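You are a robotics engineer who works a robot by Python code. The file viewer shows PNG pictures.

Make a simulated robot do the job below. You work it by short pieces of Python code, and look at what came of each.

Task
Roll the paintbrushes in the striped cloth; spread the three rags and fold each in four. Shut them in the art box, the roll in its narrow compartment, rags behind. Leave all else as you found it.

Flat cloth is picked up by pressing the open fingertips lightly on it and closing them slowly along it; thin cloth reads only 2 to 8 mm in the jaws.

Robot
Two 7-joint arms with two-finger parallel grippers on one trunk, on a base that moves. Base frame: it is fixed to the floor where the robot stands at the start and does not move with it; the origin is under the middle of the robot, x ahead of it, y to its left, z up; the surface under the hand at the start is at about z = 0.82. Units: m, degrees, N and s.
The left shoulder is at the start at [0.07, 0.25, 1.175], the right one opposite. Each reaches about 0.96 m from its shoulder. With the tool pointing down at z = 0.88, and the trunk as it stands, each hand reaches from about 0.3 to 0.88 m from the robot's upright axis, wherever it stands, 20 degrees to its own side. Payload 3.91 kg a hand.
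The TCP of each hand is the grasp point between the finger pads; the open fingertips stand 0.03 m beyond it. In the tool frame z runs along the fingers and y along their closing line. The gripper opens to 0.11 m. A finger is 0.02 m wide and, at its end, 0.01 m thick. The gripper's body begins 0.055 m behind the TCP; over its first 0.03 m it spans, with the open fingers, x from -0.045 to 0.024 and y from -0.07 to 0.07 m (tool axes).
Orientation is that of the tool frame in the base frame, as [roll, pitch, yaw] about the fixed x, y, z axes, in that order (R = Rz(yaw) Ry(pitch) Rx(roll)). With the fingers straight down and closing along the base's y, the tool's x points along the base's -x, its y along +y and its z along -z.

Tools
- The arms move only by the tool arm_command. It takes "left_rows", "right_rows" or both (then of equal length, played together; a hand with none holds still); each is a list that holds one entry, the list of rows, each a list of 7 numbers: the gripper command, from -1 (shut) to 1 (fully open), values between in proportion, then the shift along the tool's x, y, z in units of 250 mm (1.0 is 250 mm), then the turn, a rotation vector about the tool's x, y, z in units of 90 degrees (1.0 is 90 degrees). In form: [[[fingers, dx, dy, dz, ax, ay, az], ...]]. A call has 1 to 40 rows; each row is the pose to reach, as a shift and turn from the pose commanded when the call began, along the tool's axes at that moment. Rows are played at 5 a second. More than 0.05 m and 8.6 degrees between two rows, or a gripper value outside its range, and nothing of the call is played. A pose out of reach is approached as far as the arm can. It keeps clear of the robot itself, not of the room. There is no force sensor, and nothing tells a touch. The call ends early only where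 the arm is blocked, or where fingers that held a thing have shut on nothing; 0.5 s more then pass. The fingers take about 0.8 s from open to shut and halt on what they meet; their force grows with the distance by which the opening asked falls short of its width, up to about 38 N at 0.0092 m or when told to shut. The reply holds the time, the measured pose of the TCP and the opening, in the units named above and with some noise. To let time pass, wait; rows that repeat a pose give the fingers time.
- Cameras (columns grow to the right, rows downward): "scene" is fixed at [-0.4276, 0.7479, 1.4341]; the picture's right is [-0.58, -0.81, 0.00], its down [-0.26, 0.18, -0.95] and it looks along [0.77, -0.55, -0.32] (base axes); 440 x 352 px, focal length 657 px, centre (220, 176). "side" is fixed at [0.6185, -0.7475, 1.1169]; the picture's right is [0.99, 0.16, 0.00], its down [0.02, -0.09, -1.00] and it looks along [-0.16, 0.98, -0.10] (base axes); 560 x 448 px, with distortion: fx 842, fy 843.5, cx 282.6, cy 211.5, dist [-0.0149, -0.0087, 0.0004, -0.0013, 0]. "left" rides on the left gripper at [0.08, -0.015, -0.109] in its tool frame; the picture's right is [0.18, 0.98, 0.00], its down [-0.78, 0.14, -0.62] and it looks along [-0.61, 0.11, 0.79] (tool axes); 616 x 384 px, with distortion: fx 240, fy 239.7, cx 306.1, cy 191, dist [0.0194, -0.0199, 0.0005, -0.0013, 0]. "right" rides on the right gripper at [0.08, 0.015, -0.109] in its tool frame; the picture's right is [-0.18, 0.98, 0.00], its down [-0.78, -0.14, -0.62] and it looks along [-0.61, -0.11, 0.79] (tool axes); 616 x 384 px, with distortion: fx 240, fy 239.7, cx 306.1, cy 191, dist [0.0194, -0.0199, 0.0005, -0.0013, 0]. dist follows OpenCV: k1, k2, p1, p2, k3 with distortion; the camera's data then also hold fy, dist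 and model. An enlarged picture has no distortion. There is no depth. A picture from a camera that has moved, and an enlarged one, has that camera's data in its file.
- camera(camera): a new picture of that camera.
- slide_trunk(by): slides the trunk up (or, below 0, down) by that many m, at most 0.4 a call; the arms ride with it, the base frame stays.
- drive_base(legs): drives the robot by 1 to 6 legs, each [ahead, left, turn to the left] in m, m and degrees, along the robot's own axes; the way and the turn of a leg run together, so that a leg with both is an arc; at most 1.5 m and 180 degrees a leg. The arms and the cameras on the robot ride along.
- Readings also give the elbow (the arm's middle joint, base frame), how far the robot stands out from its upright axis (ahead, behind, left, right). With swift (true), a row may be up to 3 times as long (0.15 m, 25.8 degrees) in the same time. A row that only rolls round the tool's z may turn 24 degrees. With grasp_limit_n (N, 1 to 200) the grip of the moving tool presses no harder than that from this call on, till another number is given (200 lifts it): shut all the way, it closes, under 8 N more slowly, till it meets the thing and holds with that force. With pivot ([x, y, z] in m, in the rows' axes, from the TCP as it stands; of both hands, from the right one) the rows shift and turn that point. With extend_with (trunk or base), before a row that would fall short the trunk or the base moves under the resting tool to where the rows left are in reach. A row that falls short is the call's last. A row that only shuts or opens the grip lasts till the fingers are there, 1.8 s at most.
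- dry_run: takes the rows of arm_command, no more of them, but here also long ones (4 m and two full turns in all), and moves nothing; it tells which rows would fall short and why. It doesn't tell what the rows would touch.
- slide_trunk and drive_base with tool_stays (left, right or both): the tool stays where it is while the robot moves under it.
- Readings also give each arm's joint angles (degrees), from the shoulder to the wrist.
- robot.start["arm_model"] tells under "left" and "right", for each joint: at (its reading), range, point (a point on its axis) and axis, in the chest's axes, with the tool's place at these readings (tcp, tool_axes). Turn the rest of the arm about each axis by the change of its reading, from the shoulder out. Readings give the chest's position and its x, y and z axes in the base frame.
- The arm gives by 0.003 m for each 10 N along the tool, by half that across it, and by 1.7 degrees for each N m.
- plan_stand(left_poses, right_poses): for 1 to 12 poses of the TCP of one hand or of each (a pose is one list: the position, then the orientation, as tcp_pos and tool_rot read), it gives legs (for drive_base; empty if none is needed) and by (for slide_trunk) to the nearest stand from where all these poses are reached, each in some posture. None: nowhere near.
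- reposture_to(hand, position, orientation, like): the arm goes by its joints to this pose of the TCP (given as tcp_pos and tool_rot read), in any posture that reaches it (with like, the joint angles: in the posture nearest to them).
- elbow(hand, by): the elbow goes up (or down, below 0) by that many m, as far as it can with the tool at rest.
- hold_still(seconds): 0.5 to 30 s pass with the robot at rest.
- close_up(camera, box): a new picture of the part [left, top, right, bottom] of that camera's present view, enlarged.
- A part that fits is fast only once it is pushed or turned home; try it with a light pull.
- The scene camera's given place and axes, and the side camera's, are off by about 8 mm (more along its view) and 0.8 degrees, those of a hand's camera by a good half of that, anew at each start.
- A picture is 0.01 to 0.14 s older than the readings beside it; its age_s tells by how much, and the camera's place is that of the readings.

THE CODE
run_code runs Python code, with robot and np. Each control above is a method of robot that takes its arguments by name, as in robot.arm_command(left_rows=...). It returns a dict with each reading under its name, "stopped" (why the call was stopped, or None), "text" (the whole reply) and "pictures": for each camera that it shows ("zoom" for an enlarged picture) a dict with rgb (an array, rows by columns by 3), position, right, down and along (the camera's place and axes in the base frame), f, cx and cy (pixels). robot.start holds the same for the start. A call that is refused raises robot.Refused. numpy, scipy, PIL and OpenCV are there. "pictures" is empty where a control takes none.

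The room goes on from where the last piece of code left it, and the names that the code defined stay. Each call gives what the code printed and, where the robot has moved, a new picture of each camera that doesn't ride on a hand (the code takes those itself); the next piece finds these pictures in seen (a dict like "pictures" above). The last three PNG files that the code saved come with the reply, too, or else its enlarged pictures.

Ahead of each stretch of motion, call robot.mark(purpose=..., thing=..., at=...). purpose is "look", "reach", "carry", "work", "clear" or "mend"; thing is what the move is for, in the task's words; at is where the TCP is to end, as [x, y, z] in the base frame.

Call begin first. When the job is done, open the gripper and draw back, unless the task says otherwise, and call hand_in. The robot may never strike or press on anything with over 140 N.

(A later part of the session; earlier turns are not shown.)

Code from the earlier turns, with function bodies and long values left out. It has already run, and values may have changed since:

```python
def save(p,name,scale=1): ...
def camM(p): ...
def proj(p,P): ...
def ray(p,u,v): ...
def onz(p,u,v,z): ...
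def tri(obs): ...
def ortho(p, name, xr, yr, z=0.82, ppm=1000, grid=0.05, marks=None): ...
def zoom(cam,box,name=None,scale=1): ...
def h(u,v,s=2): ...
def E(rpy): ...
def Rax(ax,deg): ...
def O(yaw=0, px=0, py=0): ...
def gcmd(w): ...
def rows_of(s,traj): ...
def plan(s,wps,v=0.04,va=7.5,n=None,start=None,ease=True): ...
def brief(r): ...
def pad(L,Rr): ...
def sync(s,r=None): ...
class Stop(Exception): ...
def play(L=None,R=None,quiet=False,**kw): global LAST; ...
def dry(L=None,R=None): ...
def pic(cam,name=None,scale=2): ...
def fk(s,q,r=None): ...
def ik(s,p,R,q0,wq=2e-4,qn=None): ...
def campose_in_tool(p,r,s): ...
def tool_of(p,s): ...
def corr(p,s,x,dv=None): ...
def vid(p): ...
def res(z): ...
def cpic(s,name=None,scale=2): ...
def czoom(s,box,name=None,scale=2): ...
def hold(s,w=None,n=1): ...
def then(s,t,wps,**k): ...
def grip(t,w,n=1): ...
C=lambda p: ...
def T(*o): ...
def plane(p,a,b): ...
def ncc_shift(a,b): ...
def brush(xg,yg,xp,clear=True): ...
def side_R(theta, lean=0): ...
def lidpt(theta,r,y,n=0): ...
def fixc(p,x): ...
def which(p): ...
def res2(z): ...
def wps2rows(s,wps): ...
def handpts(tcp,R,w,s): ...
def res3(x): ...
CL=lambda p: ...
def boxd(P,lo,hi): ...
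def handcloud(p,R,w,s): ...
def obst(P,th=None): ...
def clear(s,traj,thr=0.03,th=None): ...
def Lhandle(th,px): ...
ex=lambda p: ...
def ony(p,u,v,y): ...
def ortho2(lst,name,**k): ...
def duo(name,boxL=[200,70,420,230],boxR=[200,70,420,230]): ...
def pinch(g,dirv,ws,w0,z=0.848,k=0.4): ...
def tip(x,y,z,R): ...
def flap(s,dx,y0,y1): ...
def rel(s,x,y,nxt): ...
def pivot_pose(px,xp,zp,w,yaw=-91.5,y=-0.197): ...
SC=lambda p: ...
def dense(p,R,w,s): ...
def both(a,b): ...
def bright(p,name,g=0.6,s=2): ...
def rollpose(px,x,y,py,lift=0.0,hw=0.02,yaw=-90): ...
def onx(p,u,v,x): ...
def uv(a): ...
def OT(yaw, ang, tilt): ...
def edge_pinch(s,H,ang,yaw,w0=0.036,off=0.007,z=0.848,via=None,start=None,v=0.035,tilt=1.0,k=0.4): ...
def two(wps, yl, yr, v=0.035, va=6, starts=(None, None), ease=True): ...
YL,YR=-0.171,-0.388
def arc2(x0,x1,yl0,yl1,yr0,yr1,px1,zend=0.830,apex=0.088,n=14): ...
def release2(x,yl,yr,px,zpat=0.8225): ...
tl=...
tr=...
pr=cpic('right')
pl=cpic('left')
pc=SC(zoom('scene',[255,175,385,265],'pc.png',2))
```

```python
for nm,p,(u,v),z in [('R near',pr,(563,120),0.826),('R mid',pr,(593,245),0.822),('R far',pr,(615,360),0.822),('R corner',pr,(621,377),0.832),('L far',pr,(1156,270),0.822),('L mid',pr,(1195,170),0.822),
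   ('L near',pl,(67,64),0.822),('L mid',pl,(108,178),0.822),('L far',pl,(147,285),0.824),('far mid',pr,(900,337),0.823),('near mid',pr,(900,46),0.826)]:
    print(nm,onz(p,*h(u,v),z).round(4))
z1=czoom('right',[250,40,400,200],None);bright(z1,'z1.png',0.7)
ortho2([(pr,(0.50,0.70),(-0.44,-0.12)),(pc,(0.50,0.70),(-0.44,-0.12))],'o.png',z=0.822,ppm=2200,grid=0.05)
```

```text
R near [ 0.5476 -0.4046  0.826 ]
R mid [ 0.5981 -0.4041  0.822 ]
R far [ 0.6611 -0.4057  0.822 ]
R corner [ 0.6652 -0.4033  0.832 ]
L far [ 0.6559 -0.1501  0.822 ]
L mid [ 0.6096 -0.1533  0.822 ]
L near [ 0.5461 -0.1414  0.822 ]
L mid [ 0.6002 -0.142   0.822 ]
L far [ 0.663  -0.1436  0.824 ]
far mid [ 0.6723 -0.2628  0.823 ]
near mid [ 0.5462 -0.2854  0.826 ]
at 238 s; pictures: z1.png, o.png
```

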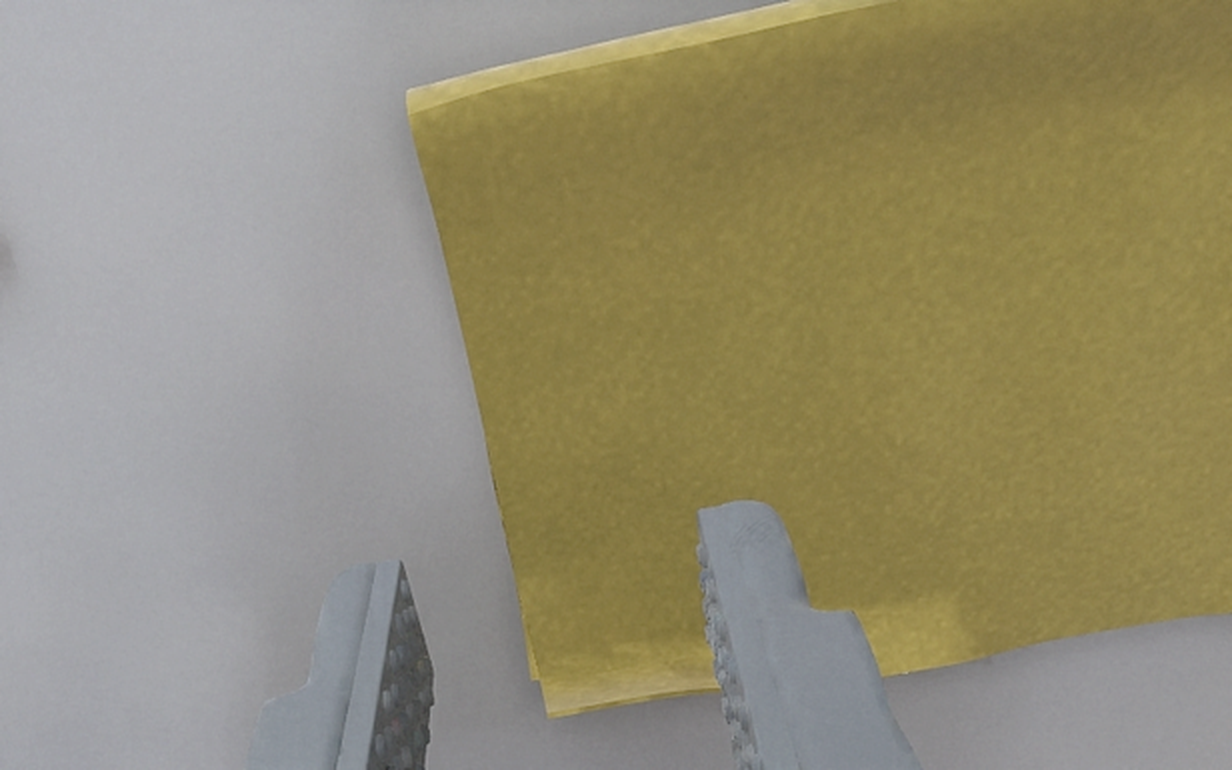

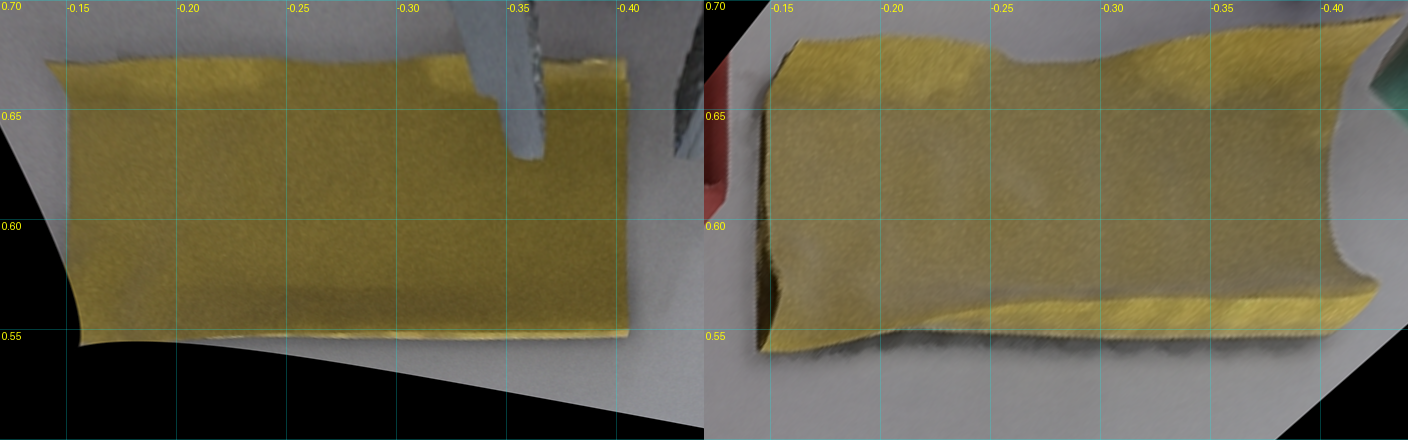

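```python
tr=edge_pinch('right',(0.607,-0.404),90,0,w0=0.038,tilt=1.8,z=0.8483)
r=play(R=tr,grasp_limit_n=25)
z1=czoom('right',[200,20,420,220],None);bright(z1,'z1.png',0.7)
pc=SC(zoom('scene',[255,175,385,265],'pc.png',2))
```

```text
t=240.2 stop=None
  l p[0.5704, 0.1196, 0.975] rot[-180.0, -0.3, 179.8] w0.0435 err(mm)[ 0.4 -0.4  0. ] q[98, 57, -100, 105, 93, -86, 47]
  r p[0.6076, -0.3792, 0.8499] rot[178.1, 0.0, 179.9] w0.0051 err(mm)[0.6 0.1 1.6] q[94, 35, -115, 94, -87, 65, -122]
at 240 s; pictures: scene, side, z1.png, pc.png
```

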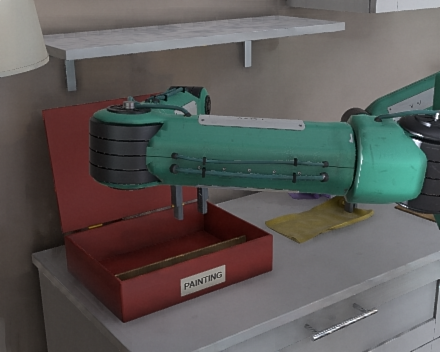

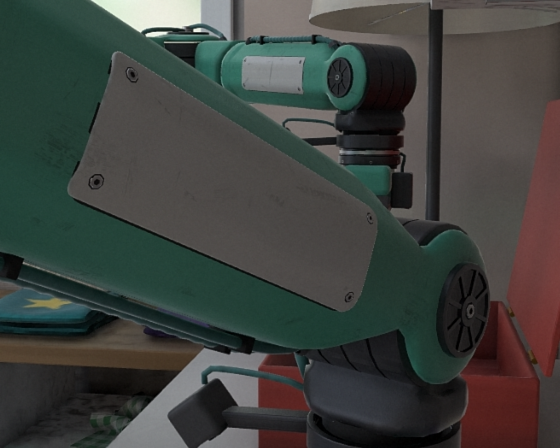

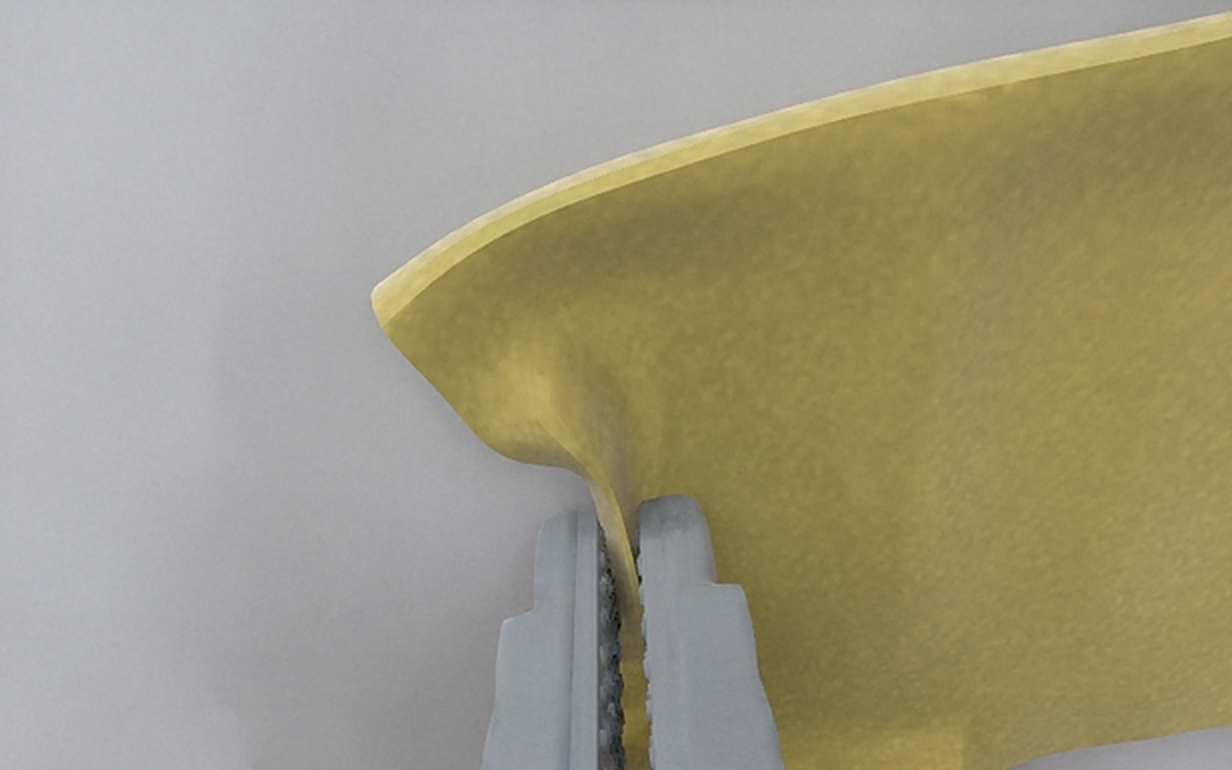

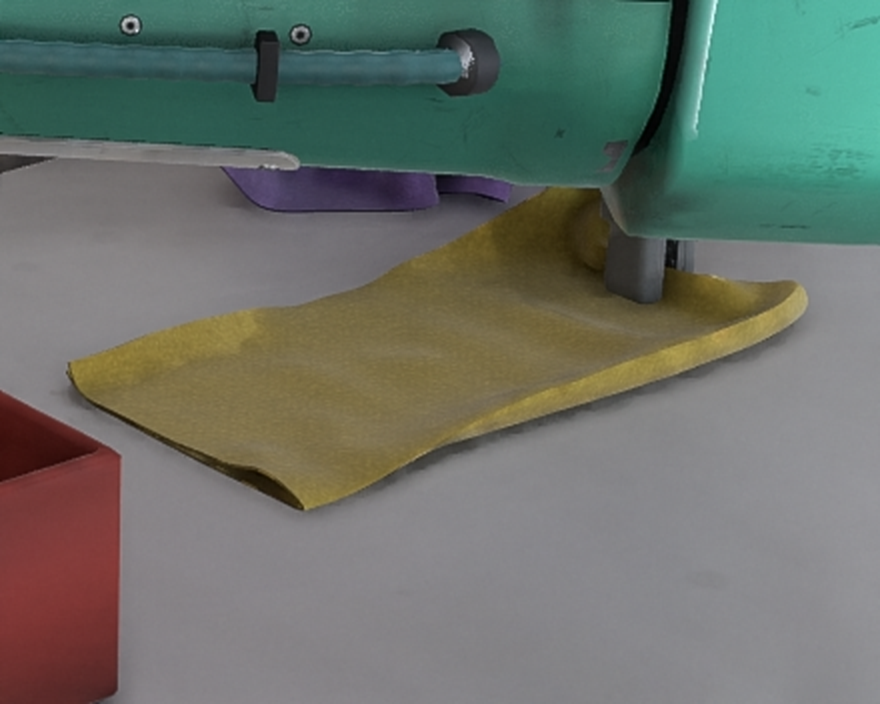

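```python
robot.mark(purpose='work',thing='yellow rag',at=[0.607,-0.165,0.86])
def arc1(p0,p1,yaw,ang,tilt1,zend=0.833,apex=0.082,n=14,tilt0=0):
    # fold toward direction ang; at the end the fingers point back by tilt1
    T=[];sp=np.ones(n);sp[0]=0.6;sp[-1]=0.5;sp[-2]=0.8;us=np.cumsum(sp)/sp.sum()
    for u in us:
        a=np.pi*(0.12+0.76*u);c0=np.cos(np.pi*0.12);s0=np.sin(np.pi*0.12)
        f=(c0-np.cos(a))/(2*c0);hh=(np.sin(a)-s0)/(1-s0)
        q=np.array(p0)+(np.array(p1)-np.array(p0))*f;z=0.821+(zend-0.821)*u+apex*hh;Rr=OT(yaw,ang,tilt0*(1-u)-tilt1*u**1.5)
        T.append((tip(q[0],q[1],z,Rr),Rr,0))
    return T
F2=arc1((0.607,-0.378),(0.607,-0.178),0,90,22,apex=0.078,tilt0=1.8)
clear('right',F2,0.04);both(hold('left'),F2)
r=play(R=F2[:8],grasp_limit_n=25)
pr=cpic('right');bright(pr,'pr.png',0.7)
pc=SC(zoom('scene',[255,175,385,265],'pc.png',2))
```

```text
right n=14 {'fing-table': (0.013, 13)}
hands (0.085, 'body', 'wrist', 13)
t=242.3 stop=None
  l p[0.5705, 0.1193, 0.9751] rot[179.9, -0.3, 179.8] w0.0435 err(mm)[ 0.5 -0.7  0.1] q[97, 57, -100, 105, 93, -85, 47]
  r p[0.6074, -0.2502, 0.9326] rot[-170.8, 0.0, 179.9] w0.0049 err(mm)[ 0.4  0.3 -0.3] q[101, 16, -112, 88, -82, 80, -111]
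at 243 s; pictures: scene, side, pr.png, pc.png
```

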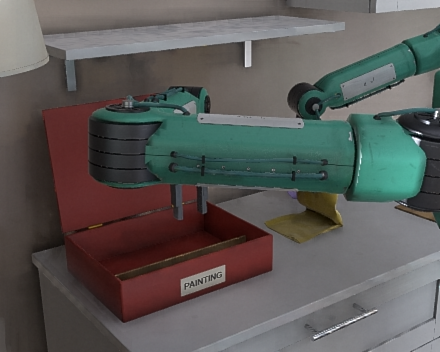

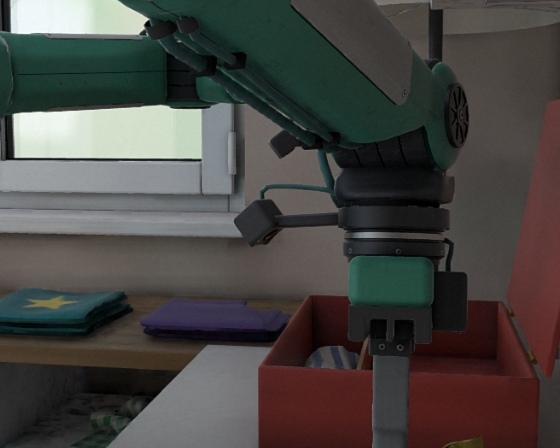

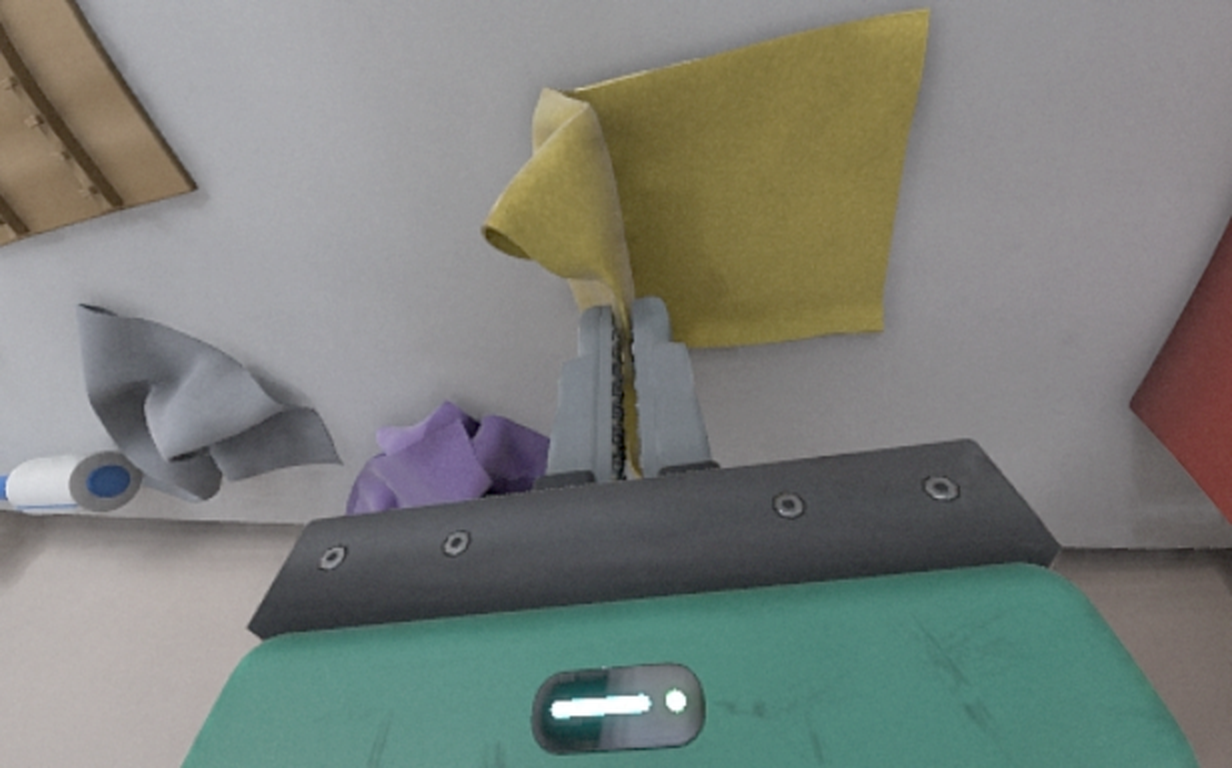

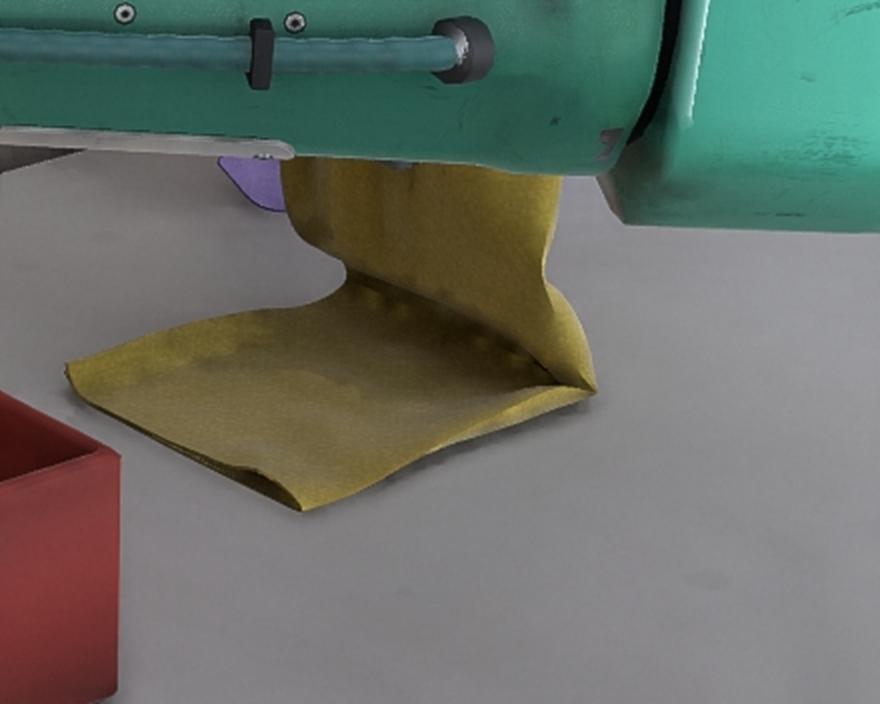

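```python
rows=[(-0.236,0.899,13),(-0.217,0.888,18),(-0.200,0.872,23),(-0.187,0.854,27),(-0.180,0.841,29),(-0.177,0.834,30)]
F2b=[(tip(0.607,y,z,OT(0,90,-a)),OT(0,90,-a),0) for y,z,a in rows]
clear('right',F2b,0.04);both(hold('left'),F2b)
r=play(R=F2b,grasp_limit_n=25)
pr=cpic('right');bright(pr,'pr.png',0.7)
pc=SC(zoom('scene',[255,175,385,265],'pc.png',2))
pl=czoom('left',[0,0,160,200]);bright(pl,'pl.png',0.7)
```

```text
right n=6 {'fing-table': (0.013, 5), 'body-box': (0.031, 5)}
hands (0.055, 'body', 'wrist', 5)
t=244.3 stop=None
  l p[0.5706, 0.12, 0.9748] rot[-180.0, -0.3, 179.8] w0.0435 err(mm)[ 0.6  0.  -0.2] q[98, 57, -100, 105, 93, -85, 47]
  r p[0.6068, -0.1613, 0.8597] rot[-149.9, 0.0, -180.0] w0.0047 err(mm)[-0.2  0.7 -0.3] q[93, -9, -120, 65, -84, 92, -109]
at 244 s; pictures: scene, side, pr.png, pc.png, pl.png
```

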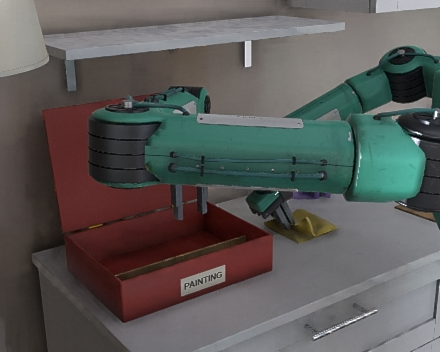

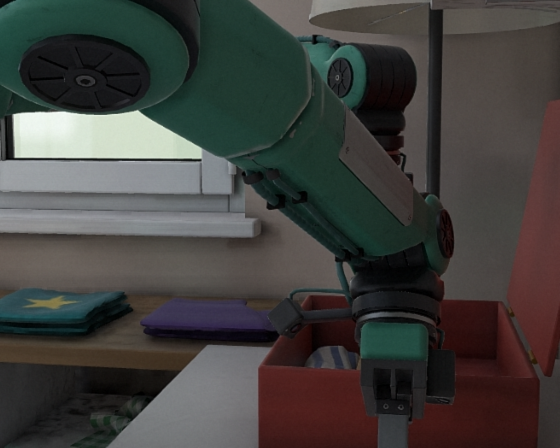

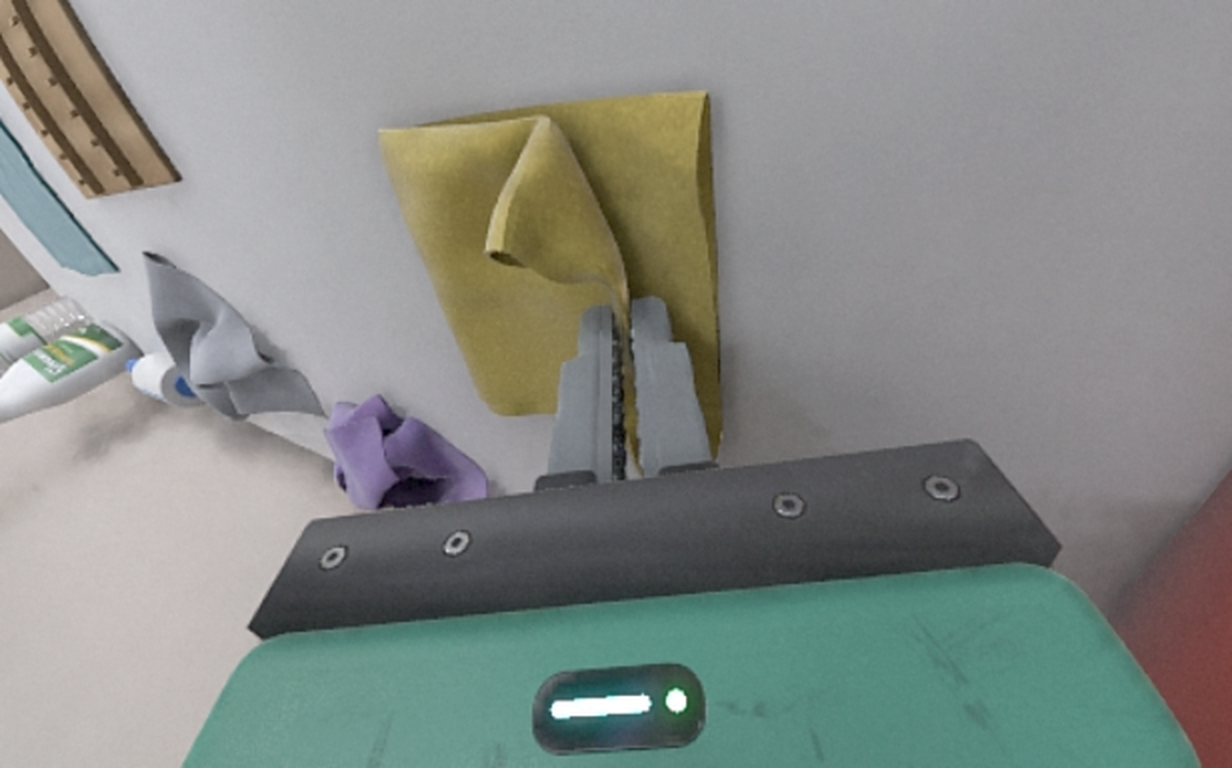

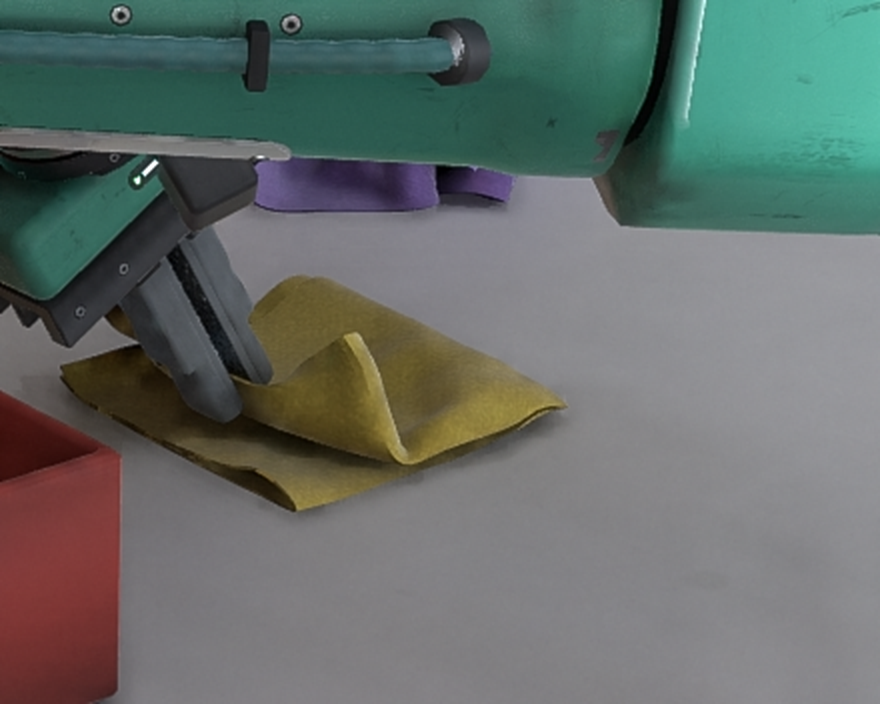

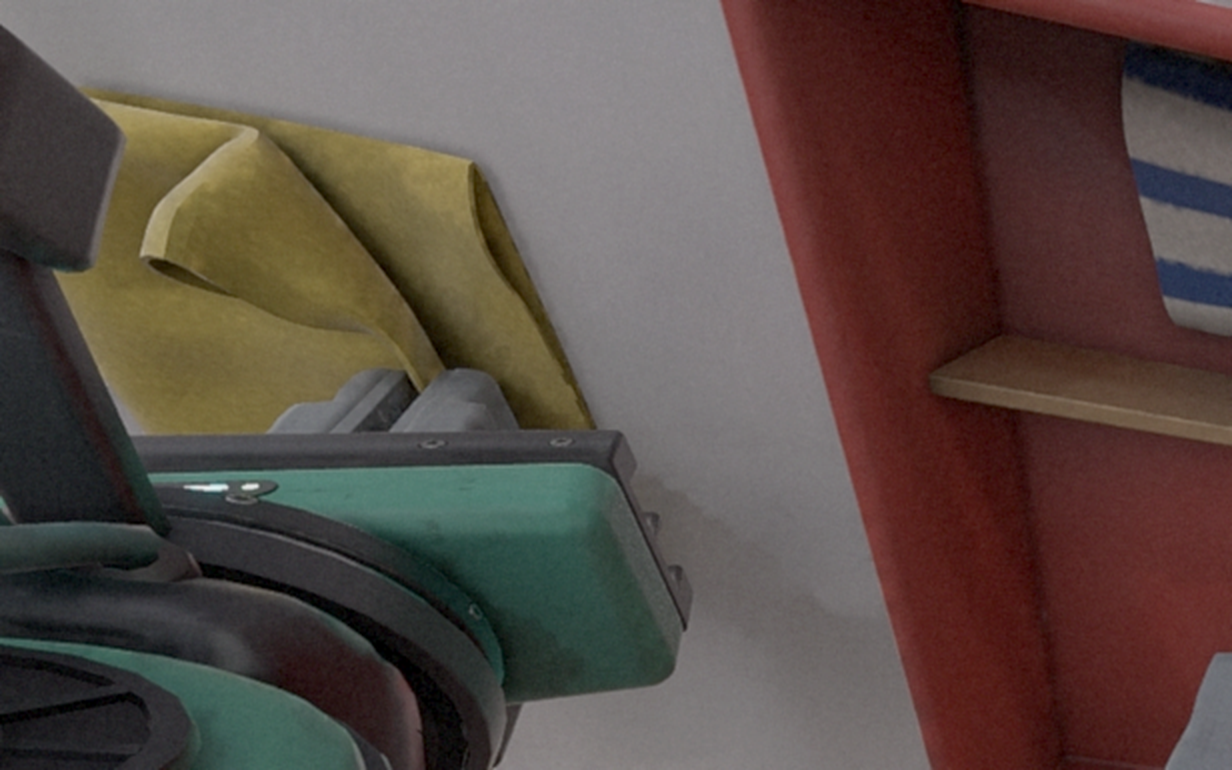

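```python
print('spine near',onz(pc,*h(565,407),0.822).round(4),'bottom near',onz(pc,*h(297,511),0.821).round(4))
print('ear',tri([(pc,*h(352,335)),(pr,*h(492,250))])[0].round(4),'kink',tri([(pc,*h(408,463)),(pr,*h(545,118))])[0].round(4))
rows=[(-0.174,0.834,30,0.0),(-0.168,0.837,26,0.016),(-0.160,0.838,20,0.026)]
t=[(tip(0.607,y,z,OT(0,90,-a)),OT(0,90,-a),w) for y,z,a,w in rows]
r=play(R=t,grasp_limit_n=25)
pr=cpic('right');bright(pr,'pr.png',0.7)
pc=SC(zoom('scene',[255,175,385,265],'pc.png',2))
```

```text
spine near [ 0.5484 -0.2765  0.822 ] bottom near [ 0.5419 -0.1485  0.821 ]
ear [ 0.5691 -0.1955  0.8618] kink [ 0.546  -0.2001  0.822 ]
t=245.5 stop=None
  l p[0.5707, 0.1199, 0.9746] rot[-180.0, -0.3, 179.8] w0.0435 err(mm)[ 0.7 -0.1 -0.4] q[97, 57, -100, 105, 93, -85, 47]
  r p[0.6075, -0.1491, 0.8666] rot[-160.1, 0.1, -179.8] w0.0260 err(mm)[0.5 0.6 0.4] q[94, -5, -117, 69, -82, 85, -109]
at 245 s; pictures: scene, side, pr.png, pc.png
```

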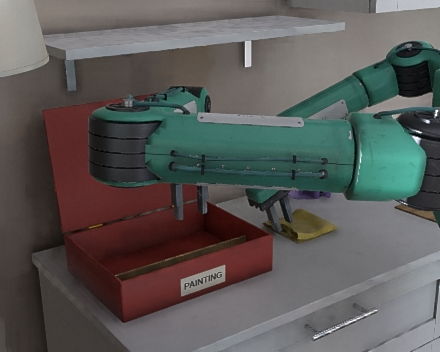

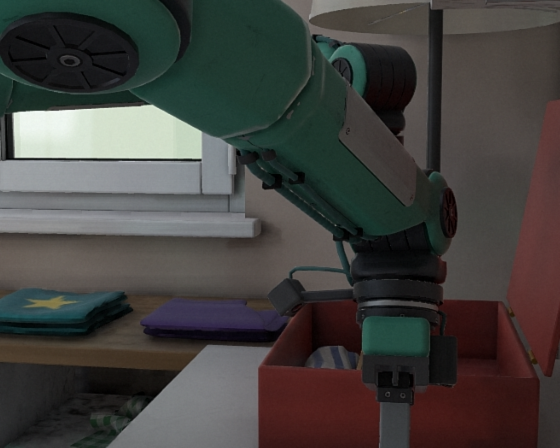

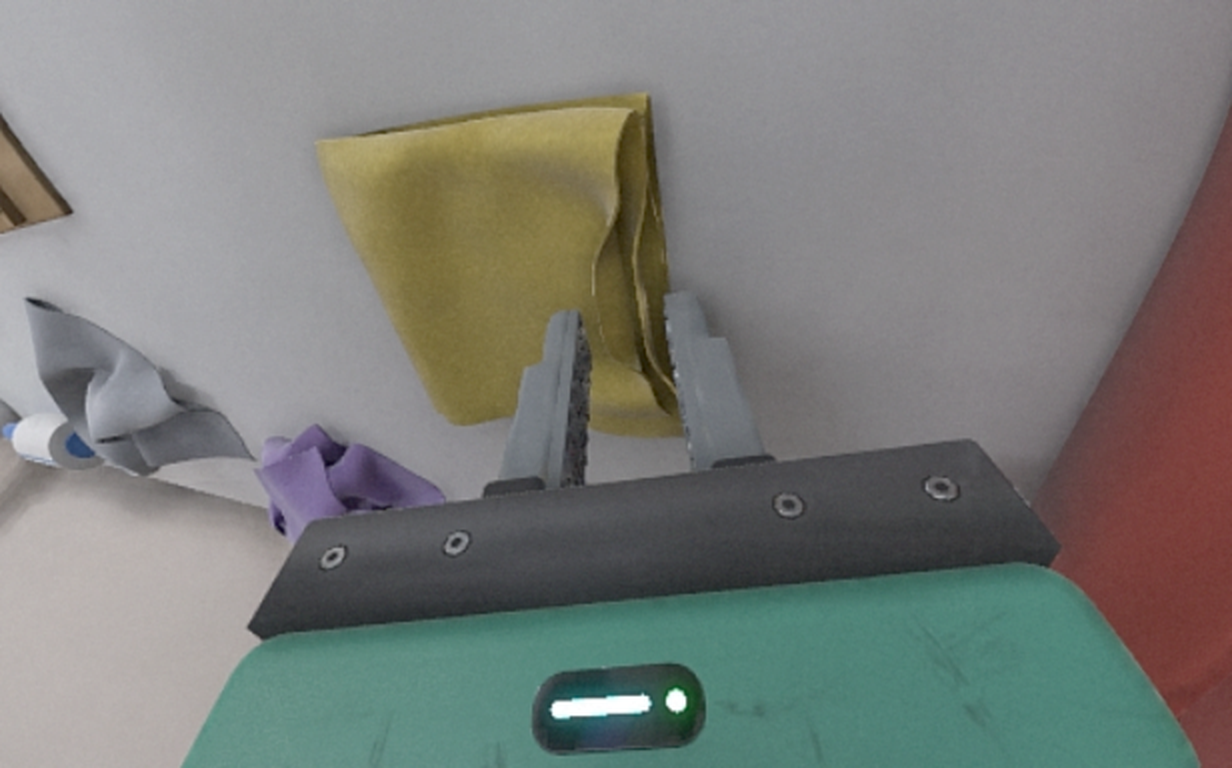

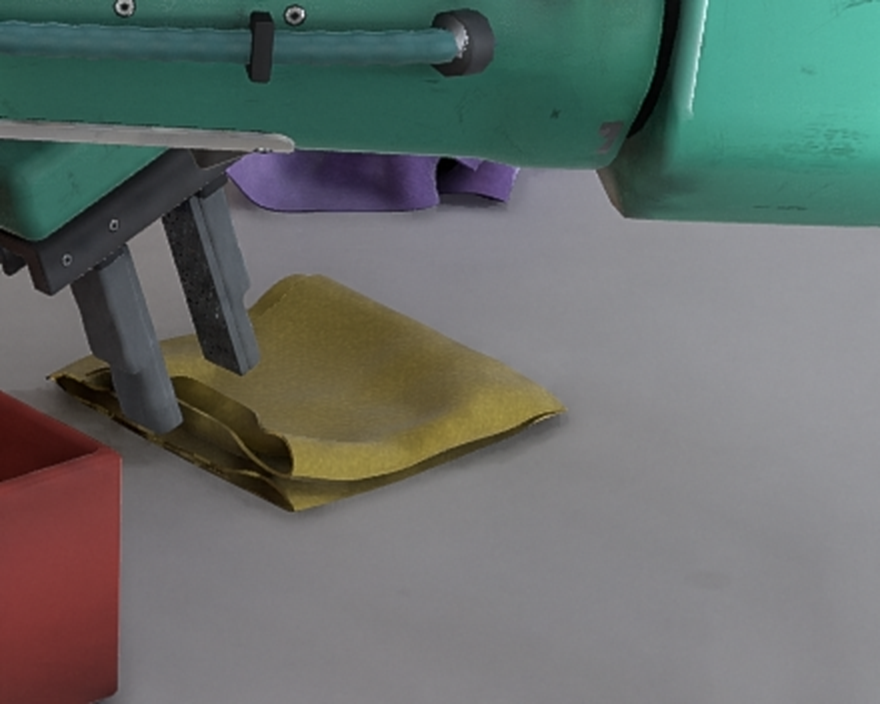

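```python
rows=[(-0.151,0.834,11,0.024),(-0.145,0.828,3,0.022),(-0.144,0.8245,0,0.022),(-0.144,0.836,0,0.022)]
t=[(tip(0.607,y,z,OT(0,90,-a)),OT(0,90,-a),w) for y,z,a,w in rows]
r=play(R=t,grasp_limit_n=25,quiet=True)
robot.mark(purpose='reach',thing='yellow rag',at=[0.607,-0.262,0.85])
tr=plan('right',[(np.array([0.61,-0.16,0.905]),O(0),0.03),(np.array([0.65,-0.32,0.95]),O(0),0.036),(np.array([0.70,-0.48,0.96]),O(0),0.036)],v=0.042)
tl=hold('left',n=1)+plan('left',[(np.array([0.585,-0.06,0.97]),O(0),0.044),(np.array([0.60,-0.20,0.95]),O(0),0.044),(np.array([0.605,-0.255,0.915]),O(0),0.044)],v=0.038)
clear('left',tl);clear('right',tr);both(tl,tr);dry(L=tl,R=tr)
r=play(L=tl,R=tr)
pr=cpic('right');bright(pr,'pr.png',0.7)
pl=cpic('left');bright(pl,'pl.png',0.7)
pc=SC(zoom('scene',[255,175,385,265],'pc.png',2))
```

```text
Traceback (most recent call last):
  File "code109", line 3, in <module>
    r=play(R=t,grasp_limit_n=25,quiet=True)
  File "code5", line 66, in play
    r=robot.arm_command(**a,**kw);LAST=r
Refused: row 1 steps farther than a row can; nothing moved
at 245 s; pictures: scene, side
```

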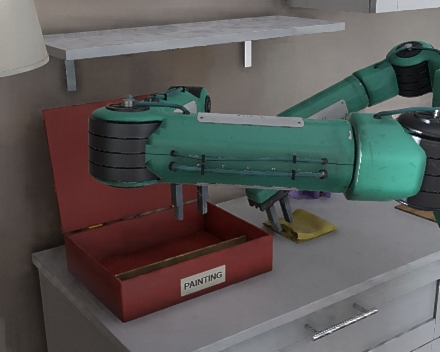

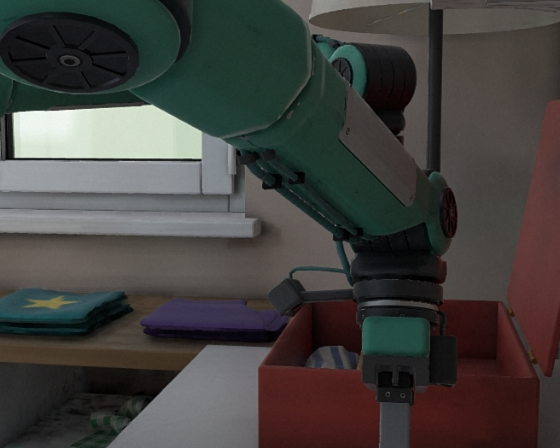

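```python
robot.mark(purpose='work',thing='yellow rag',at=[0.607,-0.144,0.855])
rows=[(-0.152,0.835,13,0.024),(-0.146,0.829,6,0.022),(-0.144,0.8245,0,0.022),(-0.144,0.836,0,0.022)]
t=[(tip(0.607,y,z,OT(0,90,-a)),OT(0,90,-a),w) for y,z,a,w in rows]
r=play(R=t,grasp_limit_n=25,quiet=True)
robot.mark(purpose='reach',thing='yellow rag',at=[0.607,-0.262,0.85])
tr=plan('right',[(np.array([0.61,-0.16,0.905]),O(0),0.03),(np.array([0.65,-0.32,0.95]),O(0),0.036),(np.array([0.70,-0.48,0.96]),O(0),0.036)],v=0.042)
tl=hold('left',n=1)+plan('left',[(np.array([0.585,-0.06,0.97]),O(0),0.044),(np.array([0.60,-0.20,0.95]),O(0),0.044),(np.array([0.605,-0.255,0.915]),O(0),0.044)],v=0.038)
clear('left',tl);clear('right',tr);d_=both(tl,tr);dry(L=tl,R=tr)
assert d_>0.03
r=play(L=tl,R=tr)
pr=cpic('right');bright(pr,'pr.png',0.7)
pl=cpic('left');bright(pl,'pl.png',0.7)
pc=SC(zoom('scene',[255,175,385,265],'pc.png',2))
```

```text
left n=13 {}
right n=11 {}
hands (0.097, 'body', 'body', 12)
every row is in reach
t=250.6 stop=None
  l p[0.6054, -0.2549, 0.9148] rot[179.9, -0.2, 179.8] w0.0435 err(mm)[ 0.4  0.1 -0.2] q[90, 8, -100, 80, 92, -80, 72]
  r p[0.7008, -0.4802, 0.9596] rot[179.9, -0.1, -179.9] w0.0352 err(mm)[ 0.8 -0.2 -0.4] q[100, 38, -110, 77, -79, 79, -143]
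at 251 s; pictures: scene, side, pr.png, pl.png, pc.png
```

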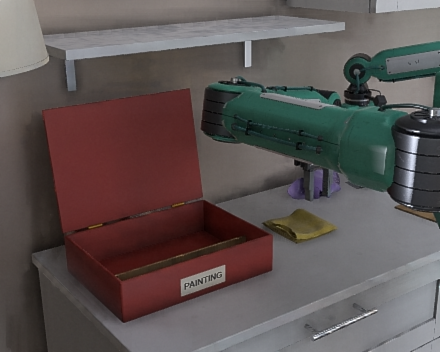

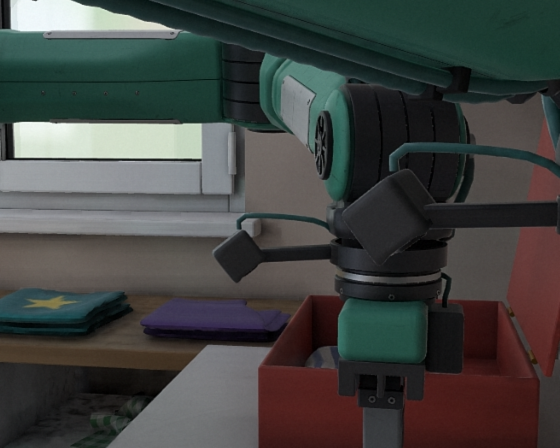

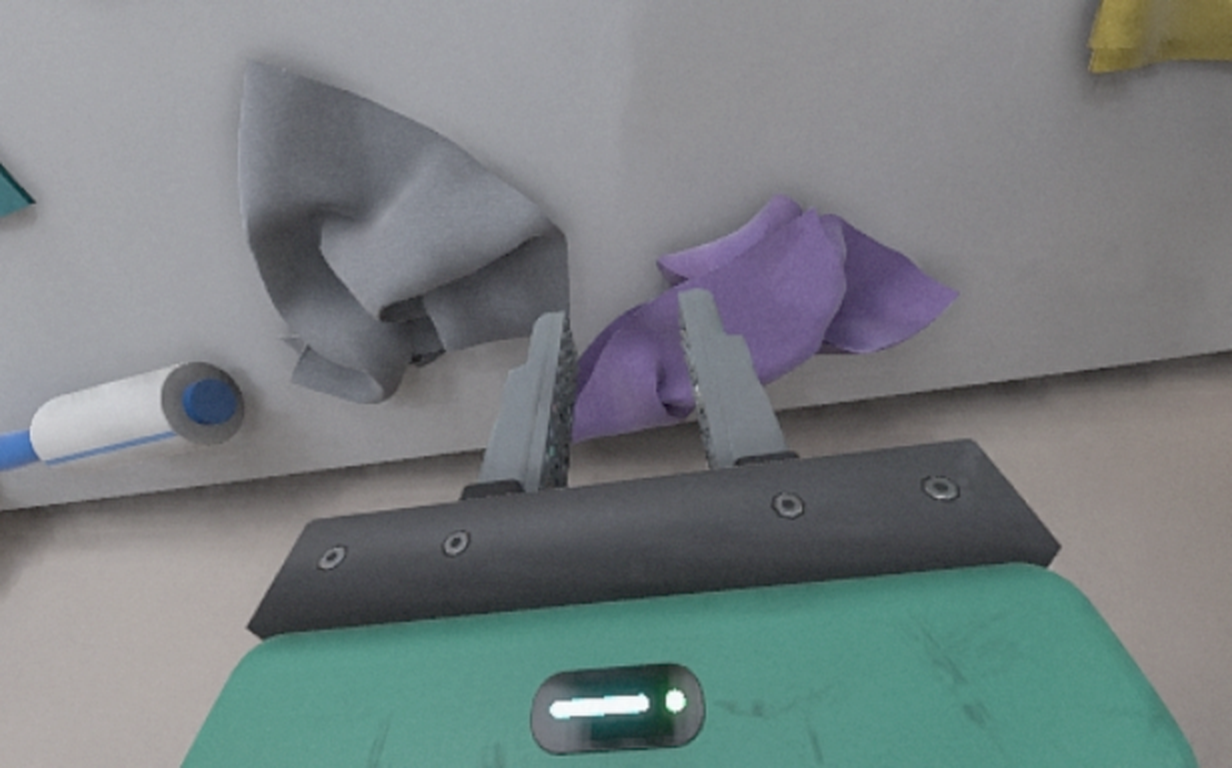

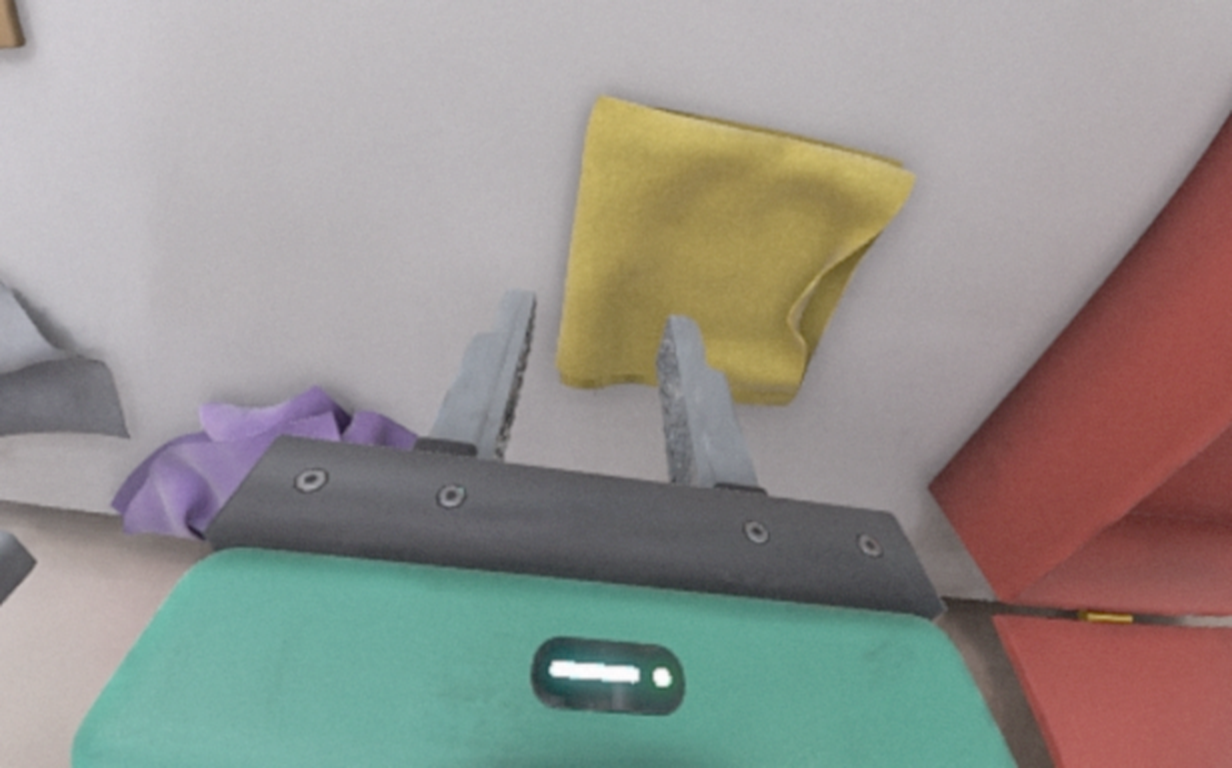

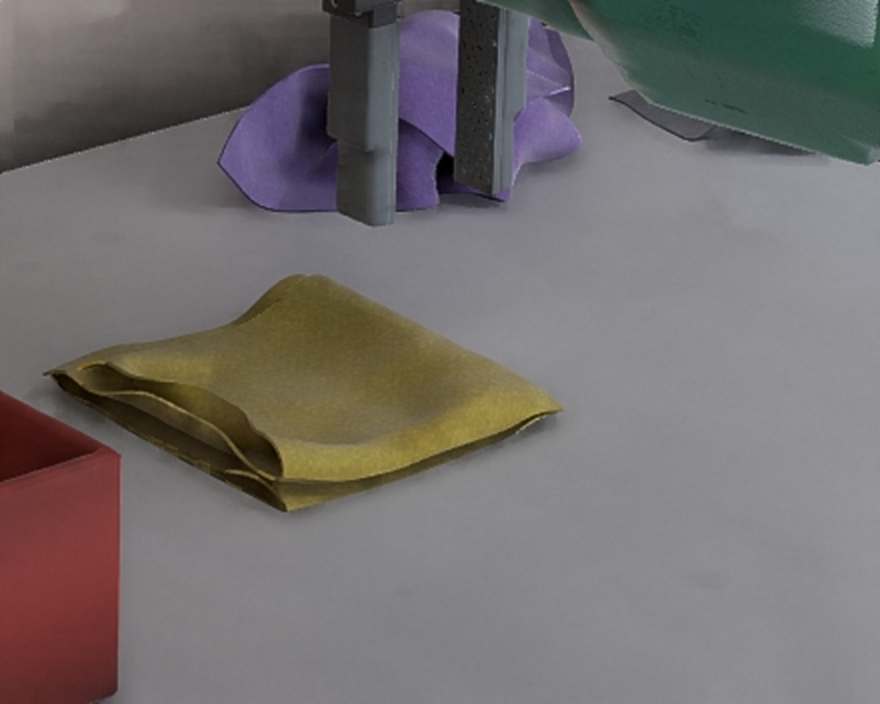

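```python
for nm,(u,v),z in [('spine near',(598,98),0.823),('spine mid',(574,215),0.827),('spine far',(557,362),0.827),('far corner',(572,389),0.826),('open near',(914,177),0.83),('open far',(790,403),0.826)]:
    print(nm,onz(pl,*h(u,v),z).round(4))
pur_r=czoom('right',[260,70,500,240]);bright(pur_r,'z1.png',0.7)
gr_r=czoom('right',[90,10,310,220]);bright(gr_r,'z2.png',0.7)
pr_hover=pr
ortho(pl,'o.png',(0.52,0.70),(-0.32,-0.12),0.825,3000,0.02);
```

```text
spine near [ 0.5457 -0.2679  0.823 ]
spine mid [ 0.5882 -0.2709  0.827 ]
spine far [ 0.664  -0.2698  0.827 ]
far corner [ 0.681 -0.26   0.826]
open near [ 0.5488 -0.144   0.83  ]
open far [ 0.6689 -0.1418  0.826 ]
at 251 s; pictures: z1.png, z2.png, o.png
```

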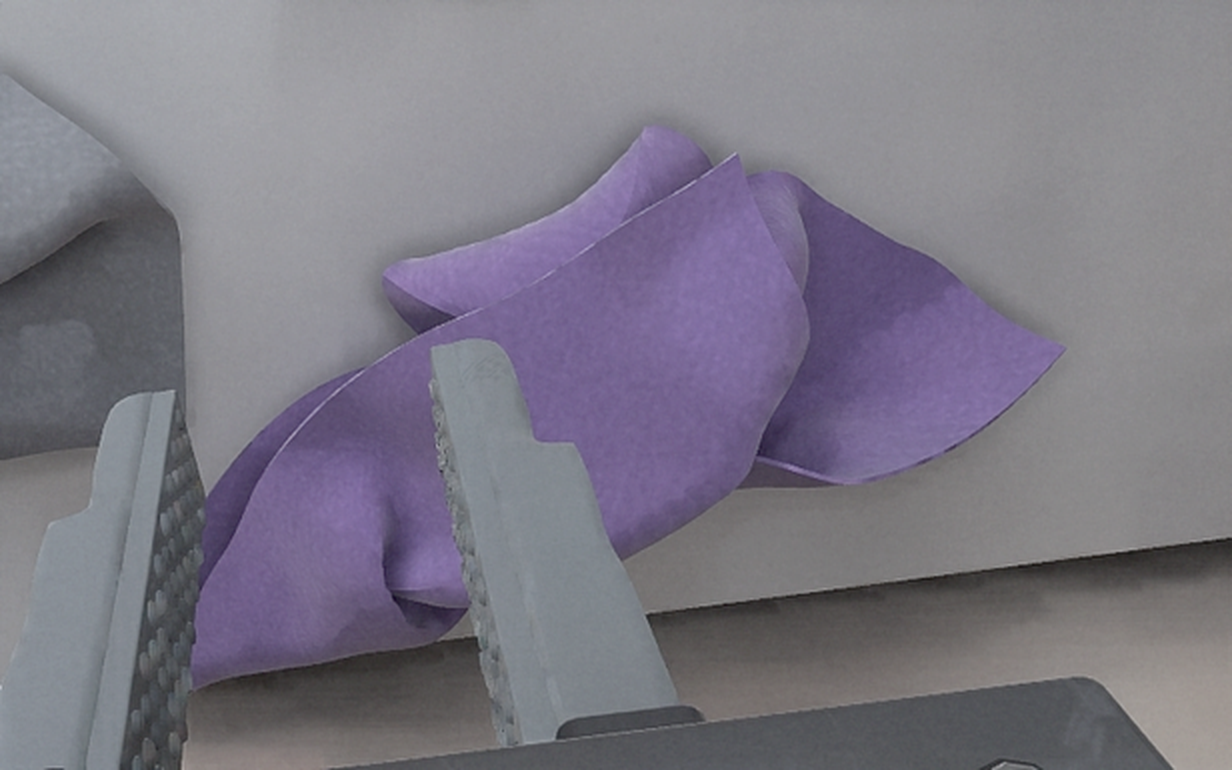

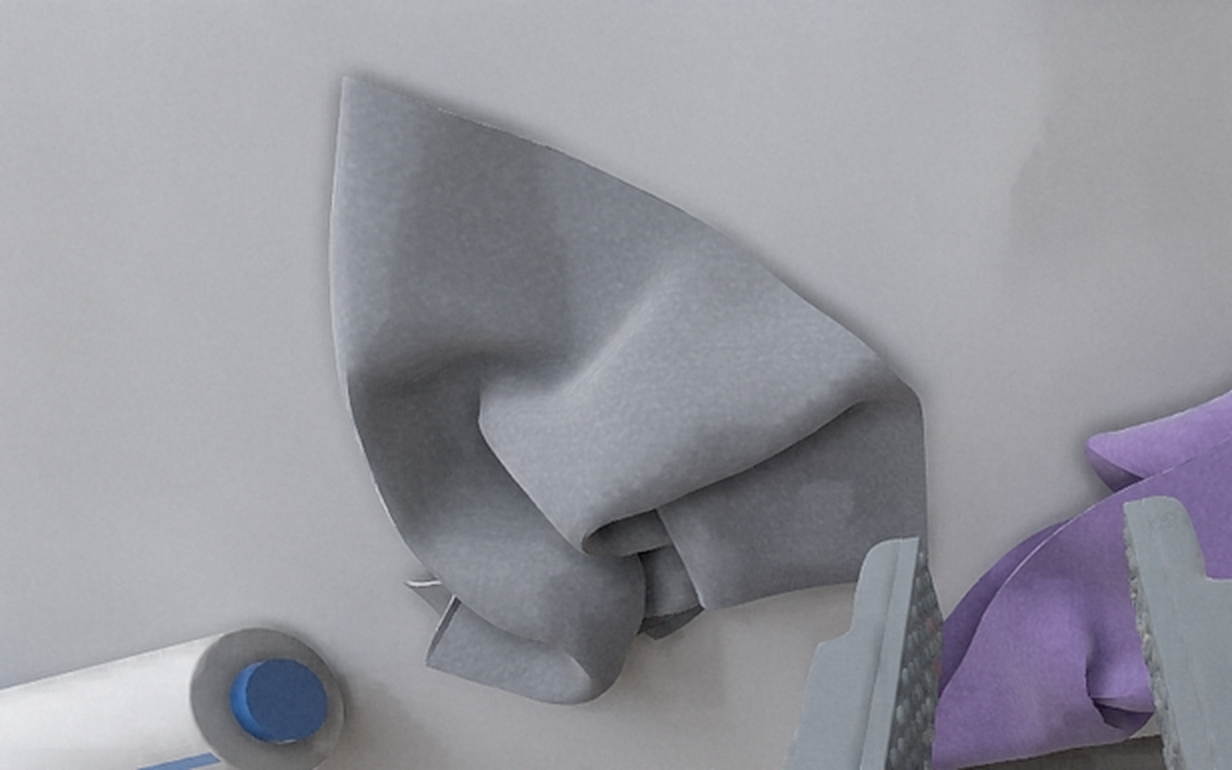

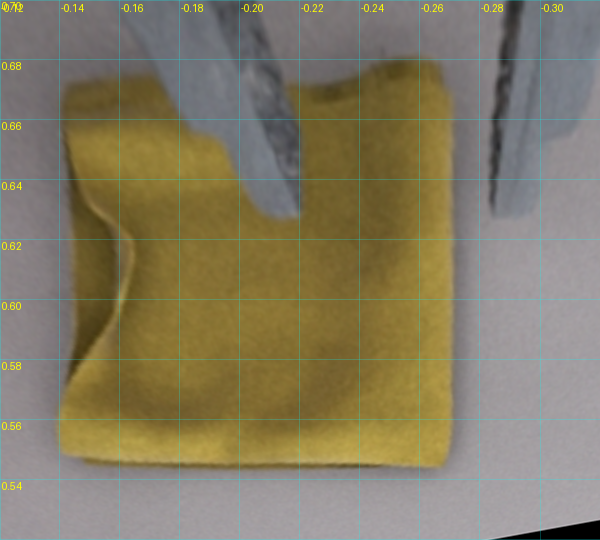

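```python
tl=edge_pinch('left',(0.608,-0.271),90,0,w0=0.046,off=0.011,tilt=2.5,z=0.8485)
r=play(L=tl,grasp_limit_n=25)
z1=czoom('left',[200,20,480,230],None);bright(z1,'z1.png',0.7)
pc=SC(zoom('scene',[255,175,385,265],'pc.png',2))
```

```text
t=253.4 stop=None
  l p[0.6085, -0.2445, 0.8516] rot[177.3, 0.2, 179.8] w0.0103 err(mm)[ 0.5 -1.   3.1] q[86, 7, -104, 78, 88, -78, 71]
  r p[0.6997, -0.4799, 0.9595] rot[179.9, 0.0, -179.9] w0.0352 err(mm)[-0.3  0.1 -0.5] q[100, 38, -110, 77, -79, 78, -143]
at 254 s; pictures: scene, side, z1.png, pc.png
```

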